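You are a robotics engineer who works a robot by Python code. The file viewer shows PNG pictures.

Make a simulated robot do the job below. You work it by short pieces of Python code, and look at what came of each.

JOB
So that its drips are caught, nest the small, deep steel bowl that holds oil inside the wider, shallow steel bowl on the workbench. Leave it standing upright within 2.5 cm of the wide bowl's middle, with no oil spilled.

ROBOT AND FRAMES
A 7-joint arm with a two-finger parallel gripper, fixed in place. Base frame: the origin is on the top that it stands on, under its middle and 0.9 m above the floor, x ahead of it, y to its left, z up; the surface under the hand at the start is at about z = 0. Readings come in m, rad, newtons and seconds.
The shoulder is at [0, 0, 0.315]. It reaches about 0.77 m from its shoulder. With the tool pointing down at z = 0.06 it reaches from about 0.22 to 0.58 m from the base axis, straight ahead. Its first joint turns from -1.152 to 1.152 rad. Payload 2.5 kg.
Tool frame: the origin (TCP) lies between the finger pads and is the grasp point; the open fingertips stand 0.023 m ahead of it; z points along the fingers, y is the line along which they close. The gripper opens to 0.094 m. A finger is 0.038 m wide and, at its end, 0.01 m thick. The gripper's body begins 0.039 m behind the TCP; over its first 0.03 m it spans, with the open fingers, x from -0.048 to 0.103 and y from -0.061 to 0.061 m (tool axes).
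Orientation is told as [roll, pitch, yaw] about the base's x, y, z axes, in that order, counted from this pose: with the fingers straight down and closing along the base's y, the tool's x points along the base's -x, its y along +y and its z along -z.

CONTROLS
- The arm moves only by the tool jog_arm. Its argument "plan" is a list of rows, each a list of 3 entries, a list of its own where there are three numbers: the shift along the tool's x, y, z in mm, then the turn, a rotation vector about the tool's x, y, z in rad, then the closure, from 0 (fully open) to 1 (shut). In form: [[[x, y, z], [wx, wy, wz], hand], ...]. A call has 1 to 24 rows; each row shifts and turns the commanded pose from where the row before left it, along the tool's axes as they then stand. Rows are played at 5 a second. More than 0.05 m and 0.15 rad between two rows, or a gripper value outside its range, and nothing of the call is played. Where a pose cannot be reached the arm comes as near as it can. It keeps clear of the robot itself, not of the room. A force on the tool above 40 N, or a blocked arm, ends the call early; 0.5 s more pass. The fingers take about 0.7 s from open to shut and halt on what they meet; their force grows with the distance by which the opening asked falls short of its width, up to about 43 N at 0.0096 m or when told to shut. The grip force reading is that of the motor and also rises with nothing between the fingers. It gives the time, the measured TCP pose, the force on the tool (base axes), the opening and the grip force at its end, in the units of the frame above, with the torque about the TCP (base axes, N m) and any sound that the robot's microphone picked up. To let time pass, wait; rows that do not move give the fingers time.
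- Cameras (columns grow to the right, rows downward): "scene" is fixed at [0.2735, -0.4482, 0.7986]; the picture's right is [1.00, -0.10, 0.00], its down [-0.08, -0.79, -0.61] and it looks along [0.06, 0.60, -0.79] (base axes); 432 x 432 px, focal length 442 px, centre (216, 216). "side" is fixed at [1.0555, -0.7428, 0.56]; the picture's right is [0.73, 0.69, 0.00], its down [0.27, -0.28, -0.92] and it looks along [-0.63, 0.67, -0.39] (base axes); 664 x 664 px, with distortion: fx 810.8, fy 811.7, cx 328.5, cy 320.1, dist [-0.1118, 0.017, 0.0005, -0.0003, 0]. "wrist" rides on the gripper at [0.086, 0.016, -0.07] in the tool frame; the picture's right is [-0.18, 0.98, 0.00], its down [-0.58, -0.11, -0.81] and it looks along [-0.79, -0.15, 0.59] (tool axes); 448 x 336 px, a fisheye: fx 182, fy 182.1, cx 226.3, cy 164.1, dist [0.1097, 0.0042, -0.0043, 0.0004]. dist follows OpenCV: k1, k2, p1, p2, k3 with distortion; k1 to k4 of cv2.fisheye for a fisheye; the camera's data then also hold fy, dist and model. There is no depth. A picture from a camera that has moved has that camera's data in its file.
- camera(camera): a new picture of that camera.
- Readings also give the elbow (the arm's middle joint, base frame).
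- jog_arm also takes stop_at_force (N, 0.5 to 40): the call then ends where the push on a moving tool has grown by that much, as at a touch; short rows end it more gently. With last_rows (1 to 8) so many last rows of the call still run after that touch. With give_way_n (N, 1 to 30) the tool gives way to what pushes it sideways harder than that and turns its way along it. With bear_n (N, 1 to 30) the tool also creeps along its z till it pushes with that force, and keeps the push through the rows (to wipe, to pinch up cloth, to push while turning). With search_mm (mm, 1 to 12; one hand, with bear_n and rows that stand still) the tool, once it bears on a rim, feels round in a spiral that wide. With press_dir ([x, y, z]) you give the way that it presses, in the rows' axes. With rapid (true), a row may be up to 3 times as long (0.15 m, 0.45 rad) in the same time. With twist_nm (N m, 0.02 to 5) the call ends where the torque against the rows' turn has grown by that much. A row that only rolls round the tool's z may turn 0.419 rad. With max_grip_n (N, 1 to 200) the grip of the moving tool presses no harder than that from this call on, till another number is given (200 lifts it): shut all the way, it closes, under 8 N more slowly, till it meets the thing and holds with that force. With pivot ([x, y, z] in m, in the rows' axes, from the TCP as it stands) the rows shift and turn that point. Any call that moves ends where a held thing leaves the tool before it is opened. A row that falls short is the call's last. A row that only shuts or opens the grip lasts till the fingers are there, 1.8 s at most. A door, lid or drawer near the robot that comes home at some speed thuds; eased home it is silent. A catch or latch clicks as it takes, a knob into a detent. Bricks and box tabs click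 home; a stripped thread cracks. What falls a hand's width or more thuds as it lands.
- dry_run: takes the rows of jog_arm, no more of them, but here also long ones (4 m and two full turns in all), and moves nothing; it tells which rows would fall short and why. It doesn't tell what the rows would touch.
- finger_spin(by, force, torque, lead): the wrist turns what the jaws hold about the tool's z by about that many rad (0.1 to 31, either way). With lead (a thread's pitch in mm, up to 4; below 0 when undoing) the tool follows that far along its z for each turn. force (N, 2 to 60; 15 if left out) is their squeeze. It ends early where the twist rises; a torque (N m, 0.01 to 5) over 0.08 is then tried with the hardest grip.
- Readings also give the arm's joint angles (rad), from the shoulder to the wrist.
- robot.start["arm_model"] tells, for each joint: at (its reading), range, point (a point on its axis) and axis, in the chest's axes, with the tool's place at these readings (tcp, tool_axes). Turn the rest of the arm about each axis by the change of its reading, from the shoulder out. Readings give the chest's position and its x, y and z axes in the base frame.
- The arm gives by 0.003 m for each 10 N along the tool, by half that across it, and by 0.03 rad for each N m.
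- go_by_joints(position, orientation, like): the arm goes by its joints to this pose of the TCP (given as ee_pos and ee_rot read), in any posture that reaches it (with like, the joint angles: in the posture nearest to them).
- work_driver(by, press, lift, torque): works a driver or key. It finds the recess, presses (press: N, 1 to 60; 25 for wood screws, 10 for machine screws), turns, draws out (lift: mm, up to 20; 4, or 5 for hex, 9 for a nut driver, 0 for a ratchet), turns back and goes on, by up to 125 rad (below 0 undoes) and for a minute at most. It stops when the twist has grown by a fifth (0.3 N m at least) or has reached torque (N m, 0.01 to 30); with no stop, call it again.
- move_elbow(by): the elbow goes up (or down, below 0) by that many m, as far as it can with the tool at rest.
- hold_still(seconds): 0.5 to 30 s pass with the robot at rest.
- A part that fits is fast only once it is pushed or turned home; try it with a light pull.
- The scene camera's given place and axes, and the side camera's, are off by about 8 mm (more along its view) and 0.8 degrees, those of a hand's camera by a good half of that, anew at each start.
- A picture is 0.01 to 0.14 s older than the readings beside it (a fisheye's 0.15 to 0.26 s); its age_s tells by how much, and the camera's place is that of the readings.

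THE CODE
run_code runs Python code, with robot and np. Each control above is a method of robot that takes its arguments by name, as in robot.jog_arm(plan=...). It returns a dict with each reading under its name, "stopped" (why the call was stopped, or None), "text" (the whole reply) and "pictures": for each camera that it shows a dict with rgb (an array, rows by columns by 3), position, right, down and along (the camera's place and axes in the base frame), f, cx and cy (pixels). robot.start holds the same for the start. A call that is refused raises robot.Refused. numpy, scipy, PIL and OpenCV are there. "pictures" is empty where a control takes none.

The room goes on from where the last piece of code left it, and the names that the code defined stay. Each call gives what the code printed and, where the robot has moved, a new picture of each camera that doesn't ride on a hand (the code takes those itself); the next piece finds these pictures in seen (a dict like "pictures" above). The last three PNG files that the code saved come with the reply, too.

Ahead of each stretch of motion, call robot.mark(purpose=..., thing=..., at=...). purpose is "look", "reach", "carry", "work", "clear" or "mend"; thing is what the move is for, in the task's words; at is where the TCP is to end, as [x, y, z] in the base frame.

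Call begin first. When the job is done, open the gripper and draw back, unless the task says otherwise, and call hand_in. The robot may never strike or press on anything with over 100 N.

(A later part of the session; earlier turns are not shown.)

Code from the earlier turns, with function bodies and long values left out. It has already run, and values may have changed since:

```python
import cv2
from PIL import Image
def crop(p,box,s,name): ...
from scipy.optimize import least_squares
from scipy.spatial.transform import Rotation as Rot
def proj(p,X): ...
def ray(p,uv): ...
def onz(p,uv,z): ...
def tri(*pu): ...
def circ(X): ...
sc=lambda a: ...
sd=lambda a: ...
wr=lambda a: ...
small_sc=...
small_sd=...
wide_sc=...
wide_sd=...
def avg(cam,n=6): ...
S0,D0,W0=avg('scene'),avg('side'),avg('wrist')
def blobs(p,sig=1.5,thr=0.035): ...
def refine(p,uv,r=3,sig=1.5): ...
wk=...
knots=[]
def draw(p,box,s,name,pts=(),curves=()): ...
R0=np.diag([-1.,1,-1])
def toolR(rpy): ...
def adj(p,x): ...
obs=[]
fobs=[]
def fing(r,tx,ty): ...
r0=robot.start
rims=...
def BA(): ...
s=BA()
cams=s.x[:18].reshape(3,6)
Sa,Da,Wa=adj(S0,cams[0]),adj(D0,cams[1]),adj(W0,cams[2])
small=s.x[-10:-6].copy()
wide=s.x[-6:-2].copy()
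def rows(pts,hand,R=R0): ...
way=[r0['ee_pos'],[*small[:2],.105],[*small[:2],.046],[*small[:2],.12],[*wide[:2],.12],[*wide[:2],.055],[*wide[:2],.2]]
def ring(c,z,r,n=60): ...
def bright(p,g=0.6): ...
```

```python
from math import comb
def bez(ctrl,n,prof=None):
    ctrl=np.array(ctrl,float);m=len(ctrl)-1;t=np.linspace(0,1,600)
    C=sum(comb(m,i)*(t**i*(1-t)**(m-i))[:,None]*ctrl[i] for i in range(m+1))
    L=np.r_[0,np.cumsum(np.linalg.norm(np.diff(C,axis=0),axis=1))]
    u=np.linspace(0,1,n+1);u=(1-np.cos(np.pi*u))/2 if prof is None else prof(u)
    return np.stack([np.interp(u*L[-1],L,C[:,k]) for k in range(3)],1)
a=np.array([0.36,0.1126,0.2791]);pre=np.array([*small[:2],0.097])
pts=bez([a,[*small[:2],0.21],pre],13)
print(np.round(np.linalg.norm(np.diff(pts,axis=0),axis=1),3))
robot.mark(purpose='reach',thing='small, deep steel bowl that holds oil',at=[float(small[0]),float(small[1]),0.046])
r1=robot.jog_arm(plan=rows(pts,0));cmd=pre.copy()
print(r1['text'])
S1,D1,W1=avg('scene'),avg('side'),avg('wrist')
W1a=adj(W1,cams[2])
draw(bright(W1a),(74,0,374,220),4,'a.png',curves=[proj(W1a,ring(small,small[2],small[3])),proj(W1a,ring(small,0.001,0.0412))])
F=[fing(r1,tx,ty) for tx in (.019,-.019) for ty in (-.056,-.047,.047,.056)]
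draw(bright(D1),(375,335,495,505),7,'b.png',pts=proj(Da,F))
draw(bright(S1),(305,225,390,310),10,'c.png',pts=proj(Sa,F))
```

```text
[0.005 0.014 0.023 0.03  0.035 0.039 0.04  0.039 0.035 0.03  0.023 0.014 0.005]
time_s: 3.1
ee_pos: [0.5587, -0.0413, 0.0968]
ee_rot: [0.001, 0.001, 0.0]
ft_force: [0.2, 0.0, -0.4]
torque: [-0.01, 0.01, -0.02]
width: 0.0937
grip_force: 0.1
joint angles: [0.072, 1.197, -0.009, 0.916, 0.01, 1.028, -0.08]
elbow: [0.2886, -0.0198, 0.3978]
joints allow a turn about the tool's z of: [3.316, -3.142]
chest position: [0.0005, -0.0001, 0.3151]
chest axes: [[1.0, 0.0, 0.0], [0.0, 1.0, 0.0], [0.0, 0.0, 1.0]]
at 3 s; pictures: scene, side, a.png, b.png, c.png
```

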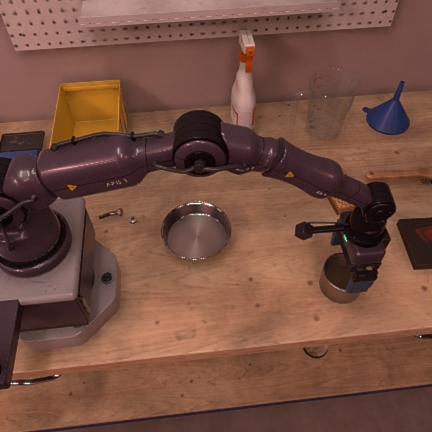

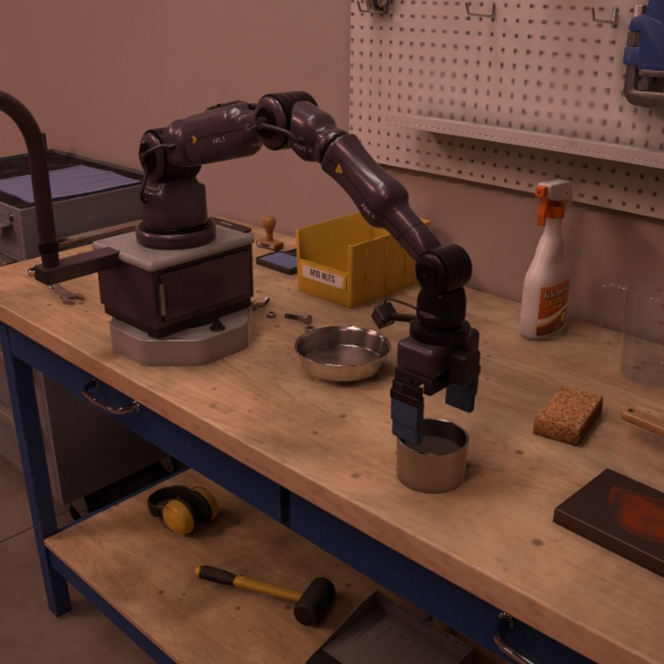

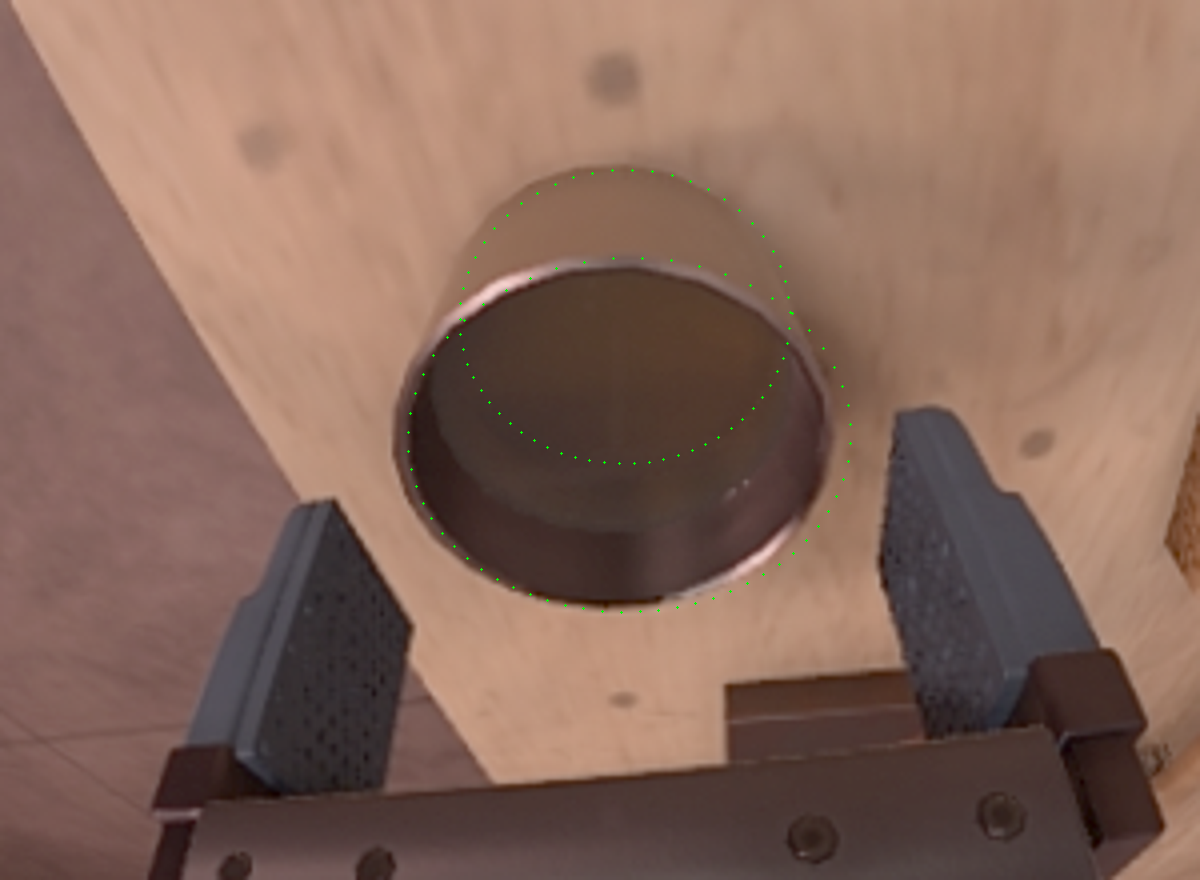

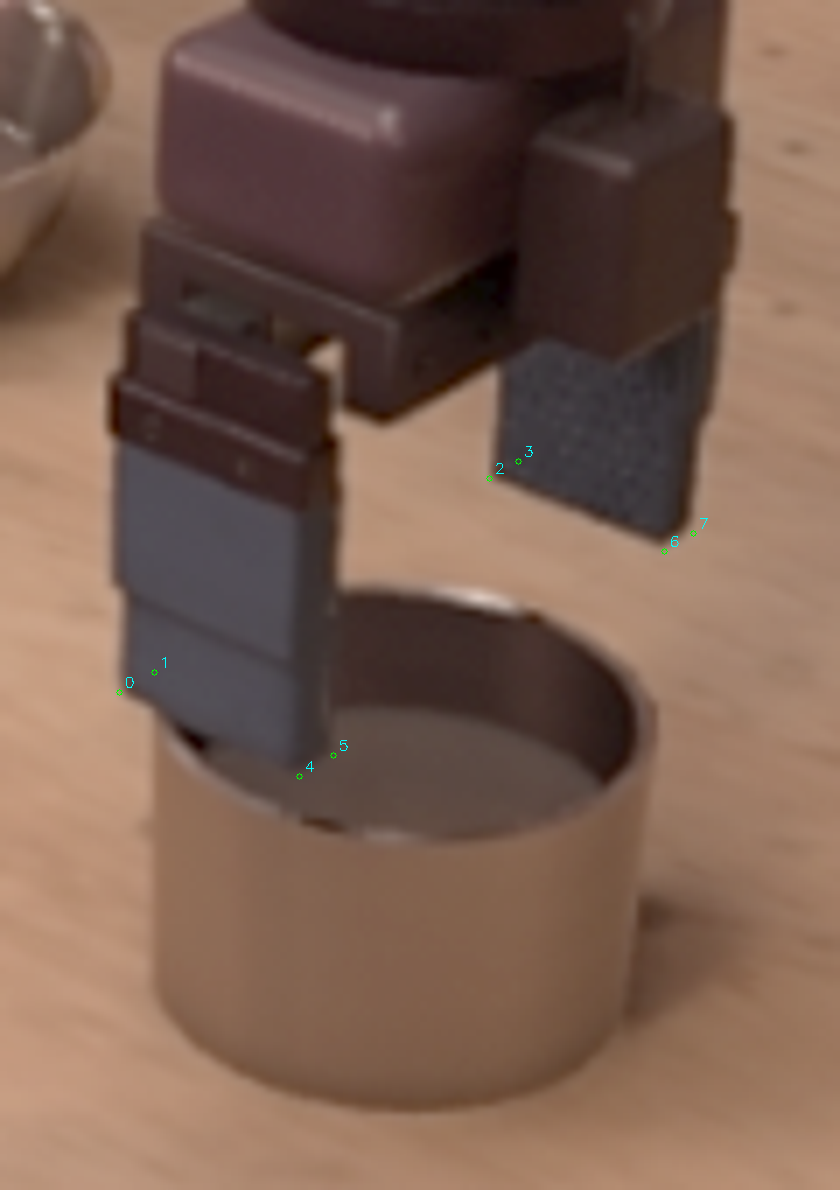

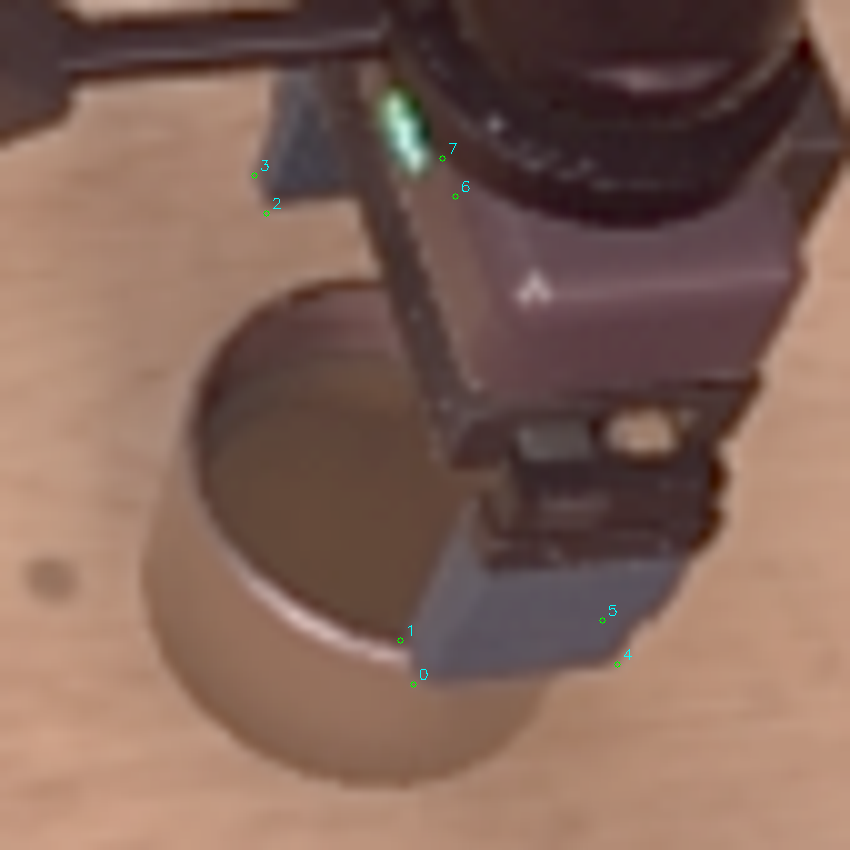

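```python
w1=lambda a:np.array(a)/4+[74,0]
print({k:v for k,v in W1.items() if k!='rgb'})
print(np.array(r1['ee_pos'])+toolR(r1['ee_rot'])@[.086,.016,-.07], np.array(r0['ee_pos'])+toolR(r0['ee_rot'])@[.086,.016,-.07],W0['position'])
for i,a in {2:(613,77),3:(265,144),6:(1038,443),10:(623,700)}.items(): obs.append((2,W1,i,w1(a)))
rimw=w1([(392,435),(408,368),(450,318),(520,273),(610,258),(700,271),(775,316),(820,375),(833,432),(818,500),(770,560),(700,595),(610,610),(520,595),(450,552),(408,497)])
rims.append((2,W1,0,rimw))
rims.append((2,W1,2,w1([(462,262),(490,213),(545,177),(615,165),(680,176),(735,210),(770,255)])))
for (tx,ty),a in {(.019,-.056):(410,688),(-.019,-.056):(614,666),(.019,.047):(268,205)}.items(): fobs.append((0,S1,fing(r1,tx,ty),np.array(a)/10+[305,225],0.6))
for (tx,ty),a in {(.019,-.056):(121,690),(-.019,-.056):(297,772),(-.019,-.047):(331,754),(.019,.047):(493,478),(-.019,.047):(664,547)}.items(): fobs.append((1,D1,fing(r1,tx,ty),np.array(a)/7+[375,335],0.7))
s=BA();cams=s.x[:18].reshape(3,6)
Sa,Da,W1a=adj(S0,cams[0]),adj(D0,cams[1]),adj(W1,cams[2])
small=s.x[-10:-6].copy();wide=s.x[-6:-2].copy()
print(circ(onz(W1a,rimw,small[2])))
T=lambda r,q:np.array(r['ee_pos'])+np.atleast_2d(q)@toolR(r['ee_rot']).T
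cur=[proj(W1a,ring(small,small[2],small[3]))]
for ty in (-.0468,.0468):
    cur.append(proj(W1a,T(r1,[[x,ty,.023] for x in np.linspace(-.019,.019,12)]+[[x,ty,z] for x in(-.019,.019) for z in np.linspace(-.02,.023,12)]+[[x,ty,.0968-small[2]] for x in np.linspace(-.019,.019,12)])))
draw(bright(W1a),(74,0,374,220),4,'a.png',curves=cur)
```

```text
{'position': array([ 0.4719, -0.0276,  0.1659]), 'right': array([ 0.183 ,  0.9831, -0.0011]), 'down': array([ 0.5822, -0.1075,  0.806 ]), 'along': array([ 0.7922, -0.1481, -0.592 ]), 'f': 182.0, 'cx': 226.3, 'cy': 164.1, 'fy': 182.1, 'dist': array([ 0.1097,  0.0042, -0.0043,  0.0004]), 'model': 'fisheye', 'age_s': 0.191}
[ 0.47277006 -0.02537001  0.16690193] [0.27357006 0.12832999 0.34940193] [0.2744 0.1294 0.3487]
cost 30.478523880462113 216
[[-0.004  -0.0033 -0.0037 -0.0018 -0.0014  0.0122]
 [-0.0016  0.0001  0.0029  0.0057 -0.0068 -0.0059]
 [ 0.0001  0.0005 -0.0051  0.0028 -0.0046 -0.0006]]
[ 0.5588 -0.0434  0.0549  0.0436  0.2793  0.0991  0.041   0.0752  0.0415  0.    ]
[0.0005 0.0007 0.0005 0.0003 0.0008 0.001  0.0007 0.0004 0.0004 0.0006]
[ 0.559  -0.0437  0.0436  0.0002]
at 3 s; pictures: a.png
```

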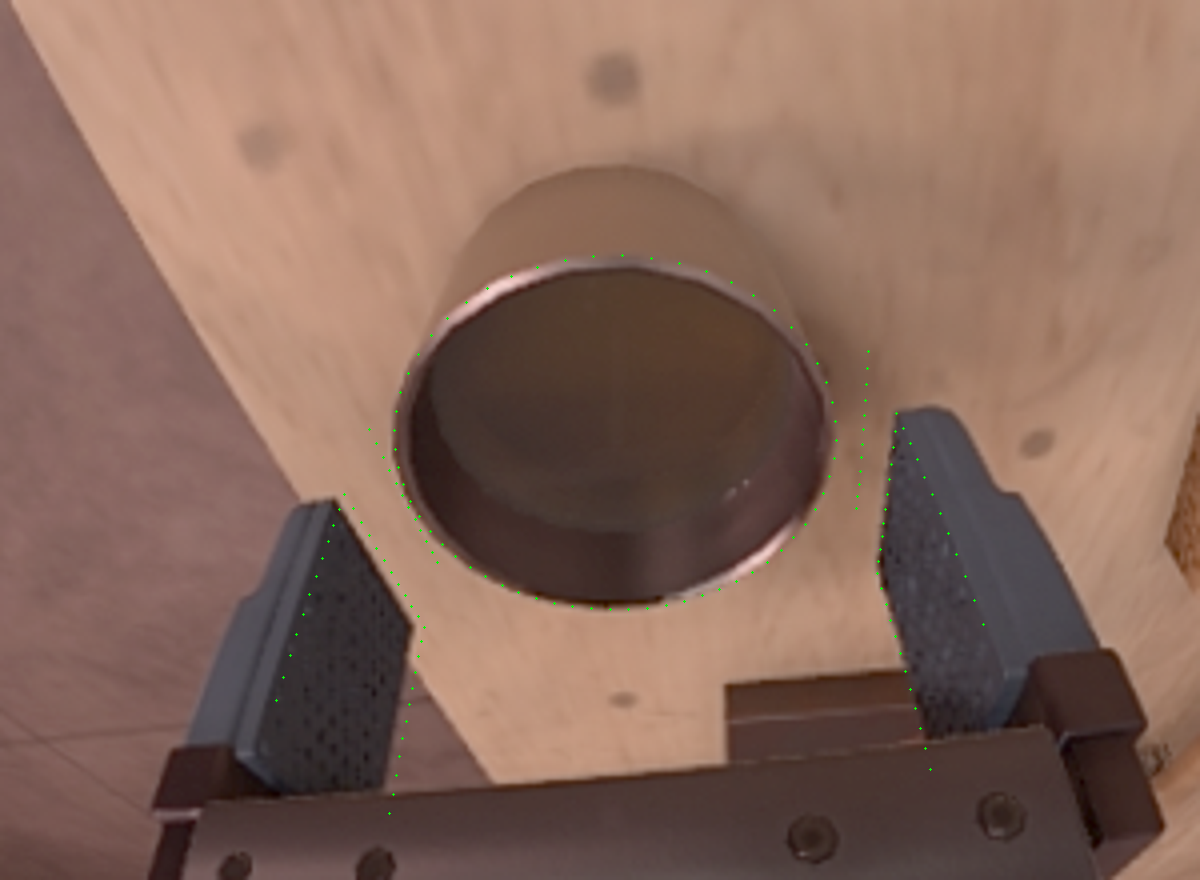

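```python
for z in (0.072,0.0738,0.0755):
    L=onz(W1a,w1([(333,500),(372,562),(413,627)]),z);Rr=onz(W1a,w1([(895,415),(886,490),(878,565)]),z)
    print(z,np.round(L[:,:2],4).tolist(),np.round(Rr[:,:2],4).tolist(),'mid',np.round((L.mean(0)+Rr.mean(0))/2,4),'gap',round(Rr[:,1].mean()-L[:,1].mean(),4))
am=robot.start['arm_model']
def fk(q):
    p=np.array(am['tcp']);R=np.array(am['tool_axes']).T
    for i in reversed(range(7)):
        ax=np.array(am['axis'][i]);M=Rot.from_rotvec(ax/np.linalg.norm(ax)*(q[i]-am['at'][i])).as_matrix();o=np.array(am['point'][i]);p=o+M@(p-o);R=M@R
    return p+[0,0,.315]
print(fk(r1['joint angles']))
```

```text
0.072 [[0.5419, -0.092], [0.5585, -0.0918], [0.5793, -0.0917]] [[0.5414, 0.0059], [0.5576, 0.0059], [0.5773, 0.0062]] mid [ 0.5593 -0.0429  0.072 ] gap 0.0978
0.0738 [[0.5405, -0.0908], [0.5568, -0.0906], [0.5773, -0.0905]] [[0.5401, 0.0053], [0.556, 0.0052], [0.5753, 0.0056]] mid [ 0.5577 -0.0426  0.0738] gap 0.096
0.0755 [[0.5392, -0.0896], [0.5553, -0.0894], [0.5753, -0.0893]] [[0.5388, 0.0048], [0.5544, 0.0047], [0.5734, 0.005]] mid [ 0.5561 -0.0423  0.0755] gap 0.0943
[ 0.55899294 -0.04251568  0.09677747]
at 3 s; pictures: none, as the robot has not moved
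```

```python
g=np.array([0.559,cmd[1]-0.0013,0.046])
pts=bez([cmd,[g[0],g[1],0.088],[g[0],g[1],0.08],g],10,prof=lambda u:u)
robot.mark(purpose='reach',thing='small, deep steel bowl that holds oil',at=g.tolist())
r2=robot.jog_arm(plan=rows(pts,0),stop_at_force=5);print(r2['text'])
if not r2['stopped']: cmd=g.copy()
print(fk(r2['joint angles']))
D2,W2=avg('side'),avg('wrist')
draw(bright(W2),(74,0,374,220),4,'a.png');draw(bright(D2),(375,355,495,505),7,'b.png')
```

```text
time_s: 5.6
ee_pos: [0.5579, -0.044, 0.0444]
ee_rot: [0.001, 0.001, 0.0]
ft_force: [-0.3, 0.4, 0.4]
torque: [0.01, 0.0, 0.02]
width: 0.0937
grip_force: 0.1
joint angles: [0.077, 1.321, -0.009, 0.848, 0.01, 0.972, -0.084]
elbow: [0.297, -0.0235, 0.3615]
joints allow a turn about the tool's z of: [3.316, -3.142]
chest position: [0.0005, -0.0001, 0.3151]
chest axes: [[1.0, 0.0, 0.0], [0.0, 1.0, 0.0], [0.0, 0.0, 1.0]]
[ 0.55918138 -0.04532037  0.04537798]
at 6 s; pictures: scene, side, a.png, b.png
```

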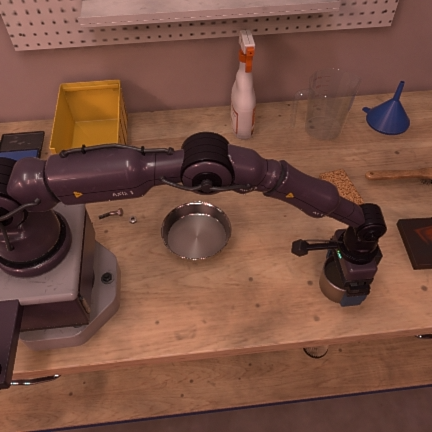

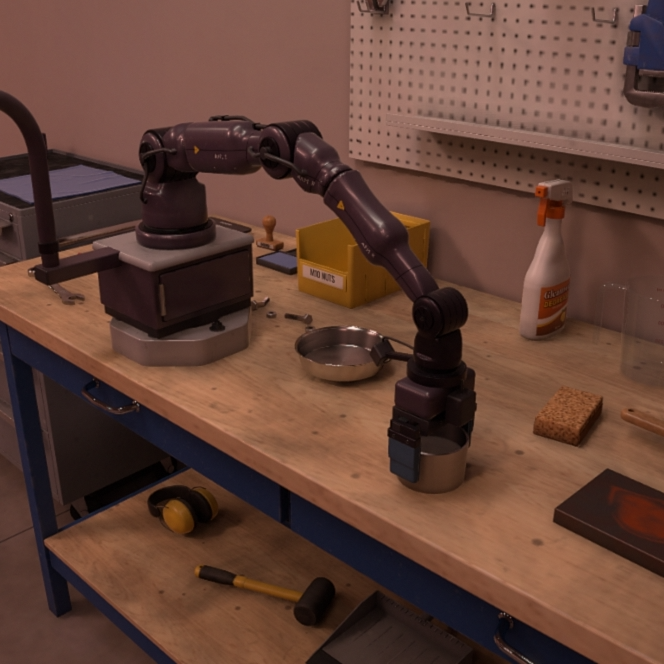

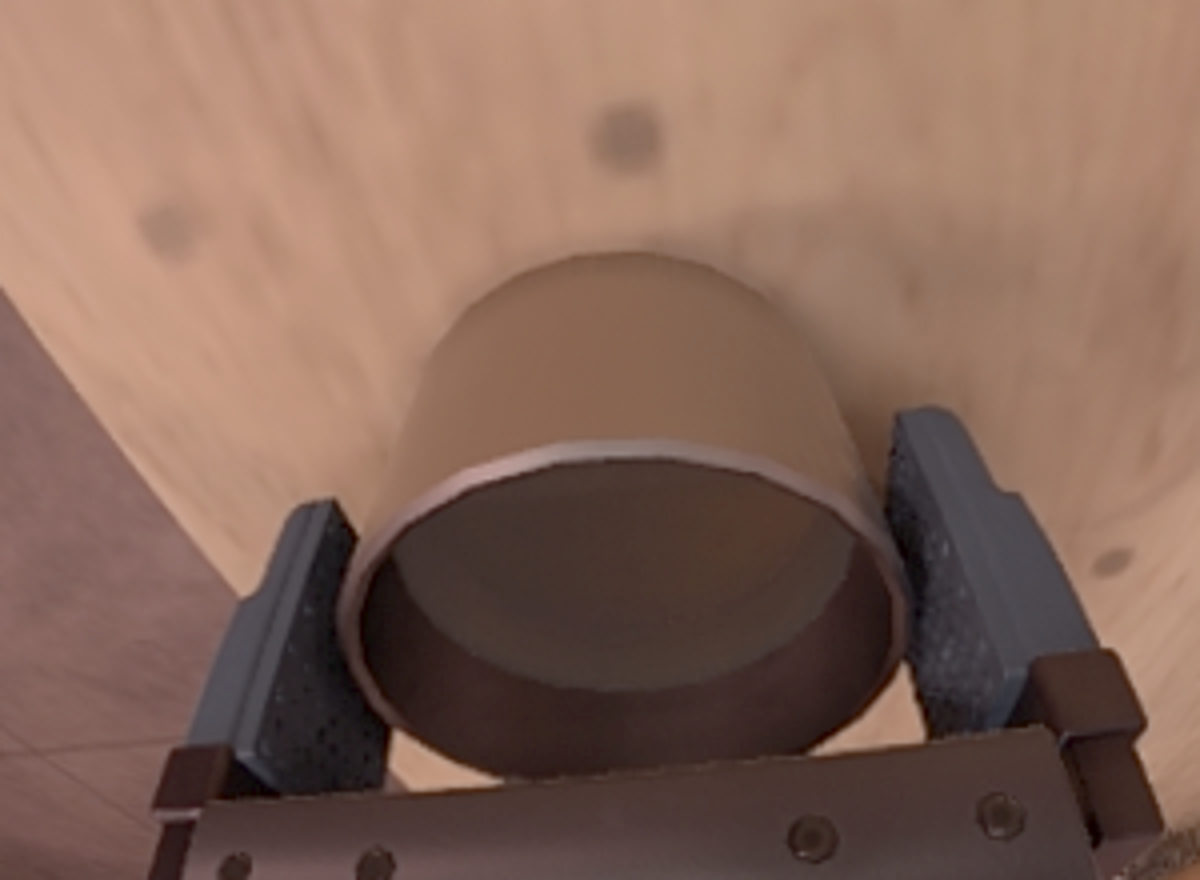

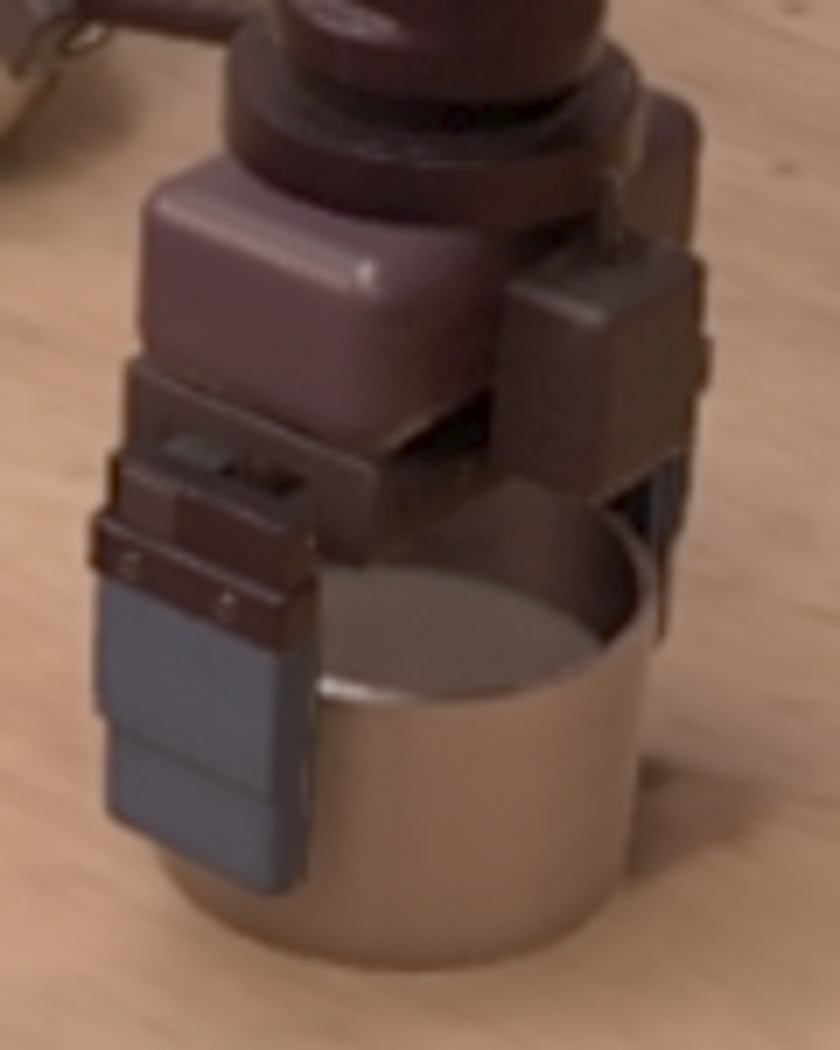

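```python
robot.mark(purpose='reach',thing='small, deep steel bowl that holds oil',at=g.tolist())
r3=robot.jog_arm(plan=[[[0,0,0],[0,0,0],1]],max_grip_n=25);print(r3['text'])
D3,W3=avg('side'),avg('wrist')
draw(bright(W3),(74,0,374,220),4,'a.png');draw(bright(D3),(375,355,495,505),7,'b.png')
```

```text
time_s: 6.5
ee_pos: [0.5579, -0.0439, 0.0444]
ee_rot: [-0.001, 0.001, 0.0]
ft_force: [1.4, 0.5, 0.0]
mean force: [-0.16, -0.03, 0.11]
torque: [0.06, -0.01, -0.06]
width: 0.0861
grip_force: 25.3
joint angles: [0.075, 1.321, -0.009, 0.848, 0.009, 0.972, -0.082]
elbow: [0.297, -0.0235, 0.3615]
joints allow a turn about the tool's z of: [3.316, -3.142]
chest position: [0.0005, -0.0001, 0.3151]
chest axes: [[1.0, 0.0, 0.0], [0.0, 1.0, 0.0], [0.0, 0.0, 1.0]]
at 7 s; pictures: scene, side, a.png, b.png
```

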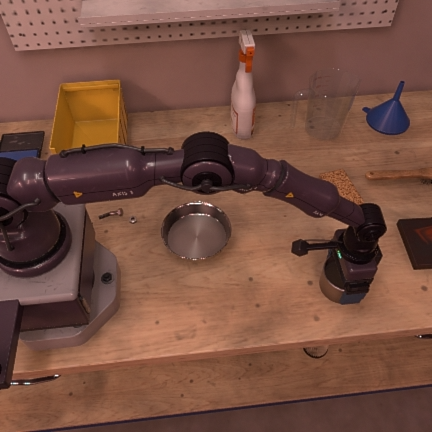

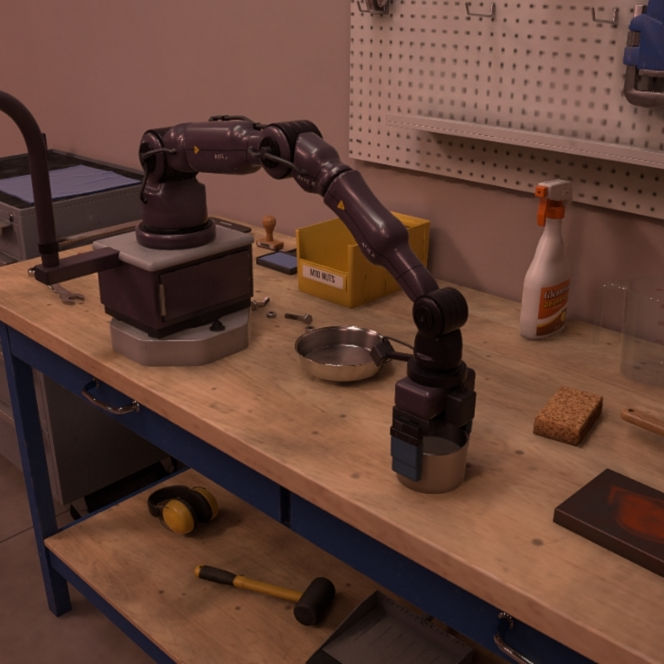

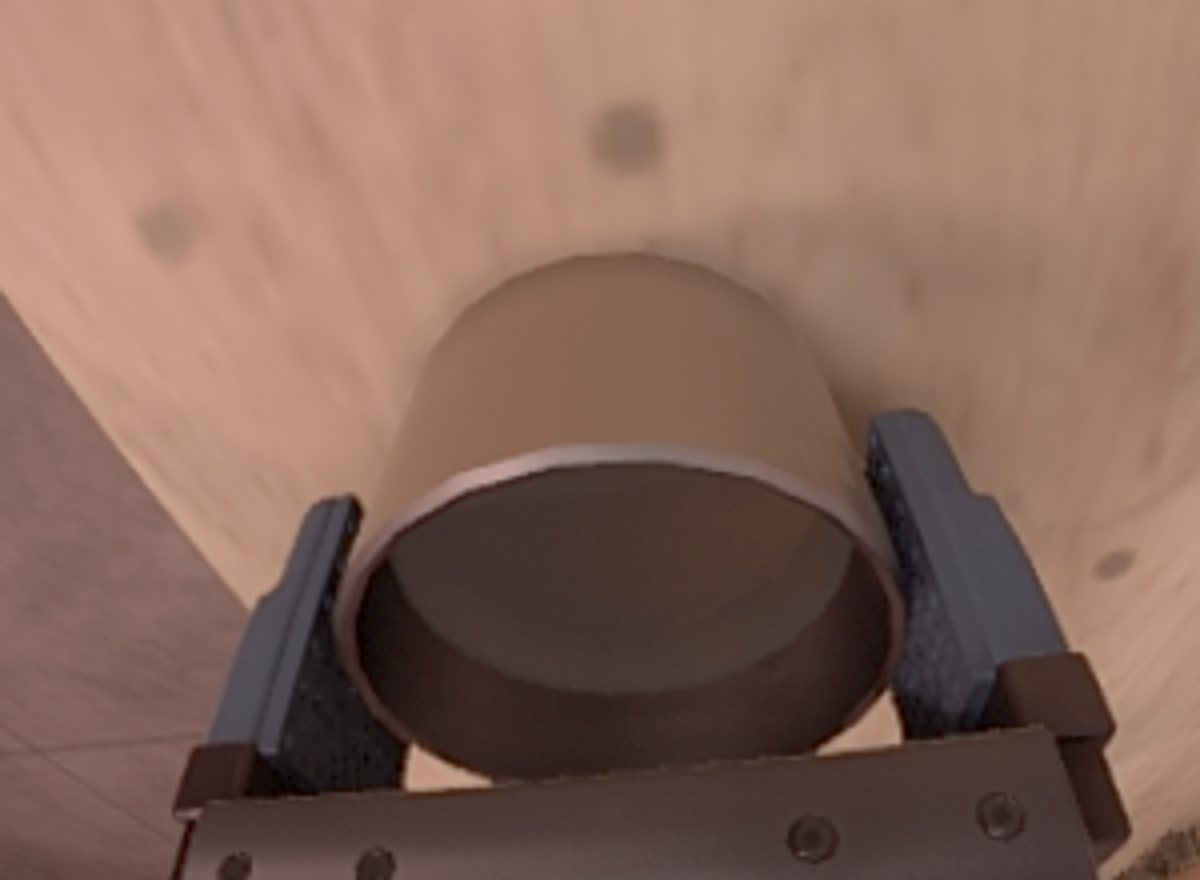

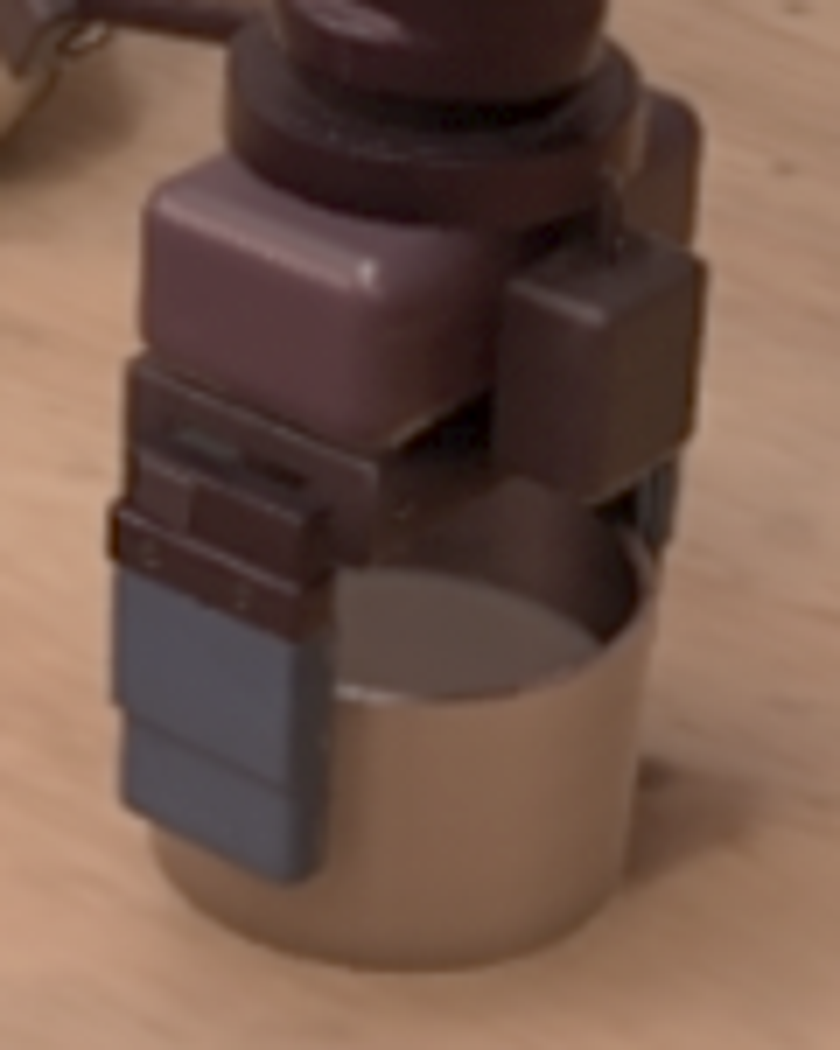

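```python
over=np.array([wide[0],wide[1],0.100])
pts=bez([cmd,cmd+[0,0,0.09],[*( (cmd[:2]+over[:2])/2),0.135],over+[0,0,0.05],over],24)
print(np.round(np.c_[np.hypot(*(pts[:,:2]-wide[:2]).T),pts[:,2]-0.046],3).T)
robot.mark(purpose='carry',thing='small, deep steel bowl that holds oil',at=[float(wide[0]),float(wide[1]),0.058])
r4=robot.jog_arm(plan=rows(pts,1));print(r4['text'])
if not r4['stopped']: cmd=over.copy()
print(fk(r4['joint angles']))
S4,D4,W4=avg('scene'),avg('side'),avg('wrist')
W4a=adj(W4,cams[2])
draw(bright(W4),(74,0,374,220),4,'a.png',curves=[proj(W4a,ring(wide,wide[2],wide[3]))]);draw(bright(D4),(280,250,410,400),7,'b.png',curves=[proj(Da,ring(wide,.055,.0415))]);draw(bright(S4),(140,165,250,275),8,'c.png')
```

```text
[[0.314 0.314 0.314 0.313 0.309 0.302 0.291 0.276 0.258 0.238 0.216 0.193 0.169 0.146 0.122 0.099 0.078 0.058 0.04  0.025 0.013 0.005 0.001 0.
  0.   ]
 [0.    0.002 0.006 0.014 0.024 0.035 0.046 0.056 0.065 0.071 0.077 0.081 0.084 0.086 0.087 0.088 0.087 0.085 0.082 0.079 0.073 0.067 0.06  0.056
  0.054]]
time_s: 11.5
ee_pos: [0.2788, 0.1003, 0.0996]
ee_rot: [-0.001, -0.001, 0.0]
ft_force: [0.7, -0.9, -1.2]
torque: [-0.01, 0.01, -0.01]
width: 0.0861
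grip_force: 25.0
joint angles: [-0.36, 0.578, -0.017, 2.281, 0.028, 0.281, 0.319]
elbow: [0.1771, 0.0645, 0.5505]
joints allow a turn about the tool's z of: [3.665, -4.363]
chest position: [0.0005, -0.0001, 0.3151]
chest axes: [[1.0, 0.0, 0.0], [0.0, 1.0, 0.0], [0.0, 0.0, 1.0]]
[0.27977764 0.10005439 0.09989922]
at 12 s; pictures: scene, side, a.png, b.png, c.png
```

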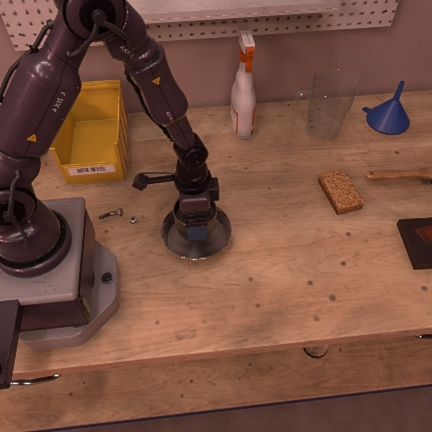

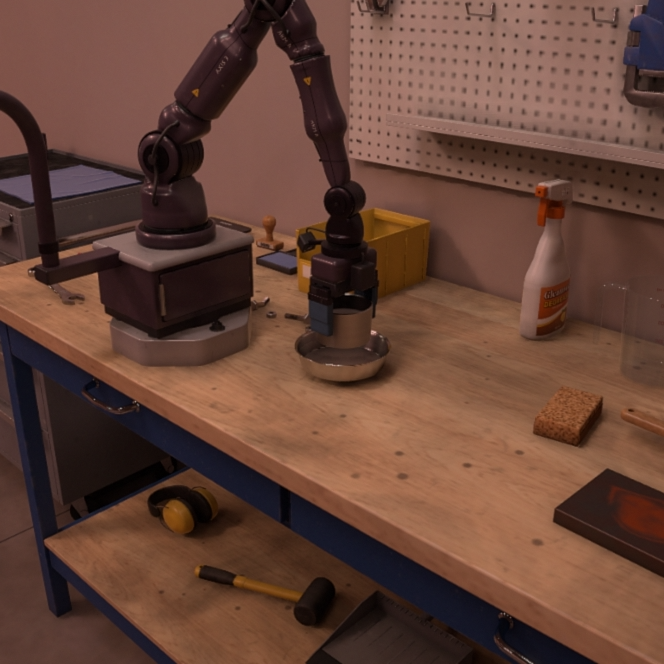

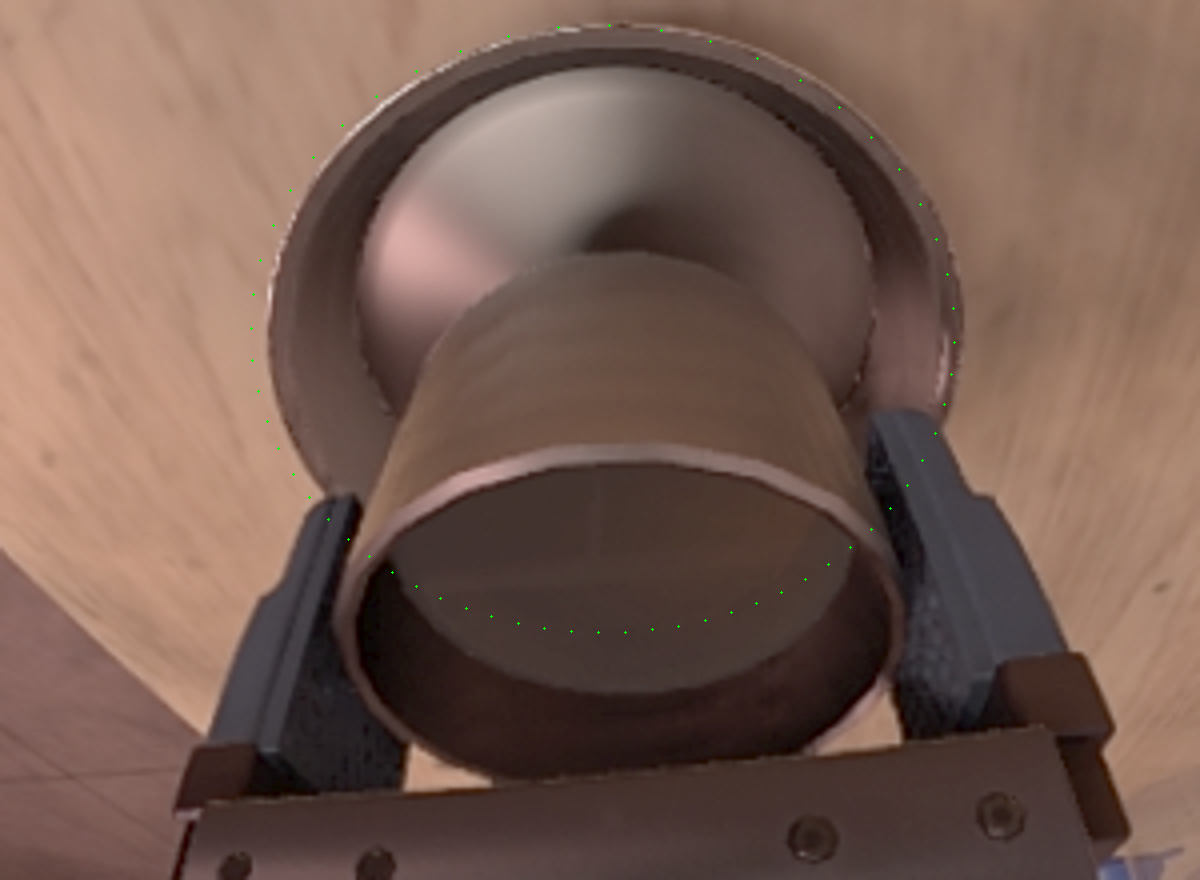

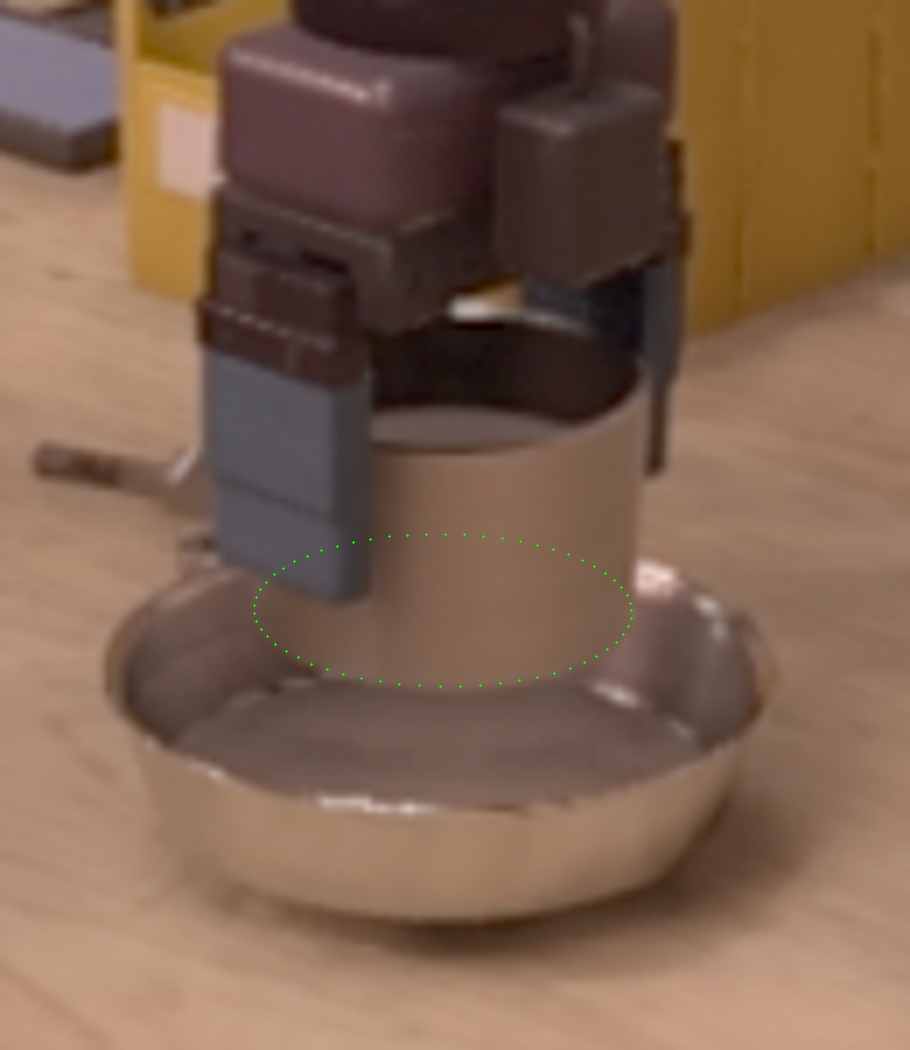

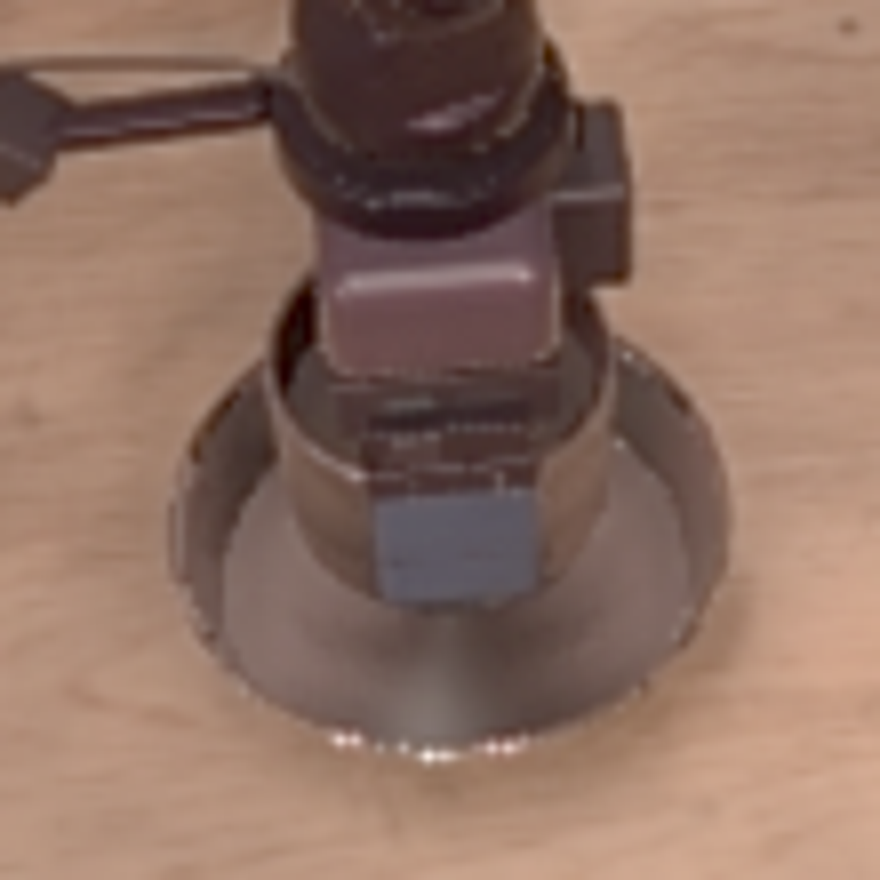

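```python
steps=[4,5,5,5,5,5,5,3.5,2.5]+[1.5]*9
robot.mark(purpose='carry',thing='small, deep steel bowl that holds oil',at=[float(wide[0]),float(wide[1]),0.056])
r5=robot.jog_arm(plan=[[[0,0,d],[0,0,0],1] for d in steps],stop_at_force=4);print(r5['text']);print(r5['stopped'])
print(fk(r5['joint angles']))
S5,D5,W5=avg('scene'),avg('side'),avg('wrist')
draw(bright(W5),(74,0,374,220),4,'a.png');draw(bright(D5),(280,250,410,400),7,'b.png',curves=[proj(Da,ring(wide,wide[2],wide[3]))]);draw(bright(S5),(140,165,250,275),8,'c.png')
```

```text
time_s: 14.3
ee_pos: [0.2799, 0.0984, 0.0591]
ee_rot: [-0.001, 0.001, 0.0]
ft_force: [-0.7, 0.2, -2.5]
torque: [0.01, -0.02, -0.04]
width: 0.0856
grip_force: 25.2
joint angles: [-0.351, 0.724, -0.01, 2.248, 0.03, 0.169, 0.314]
elbow: [0.2039, 0.0738, 0.5225]
joints allow a turn about the tool's z of: [3.84, -4.538]
chest position: [0.0005, -0.0001, 0.3151]
chest axes: [[1.0, 0.0, 0.0], [0.0, 1.0, 0.0], [0.0, 0.0, 1.0]]
stopped in row 11: the force on the tool changed by as much as was asked; the commanded pose now lies on the row's line, as far along as the tool got
stopped in row 11: the force on the tool changed by as much as was asked; the commanded pose now lies on the row's line, as far along as the tool got
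[0.27994936 0.09923568 0.05958173]
at 14 s; pictures: scene, side, a.png, b.png, c.png
```

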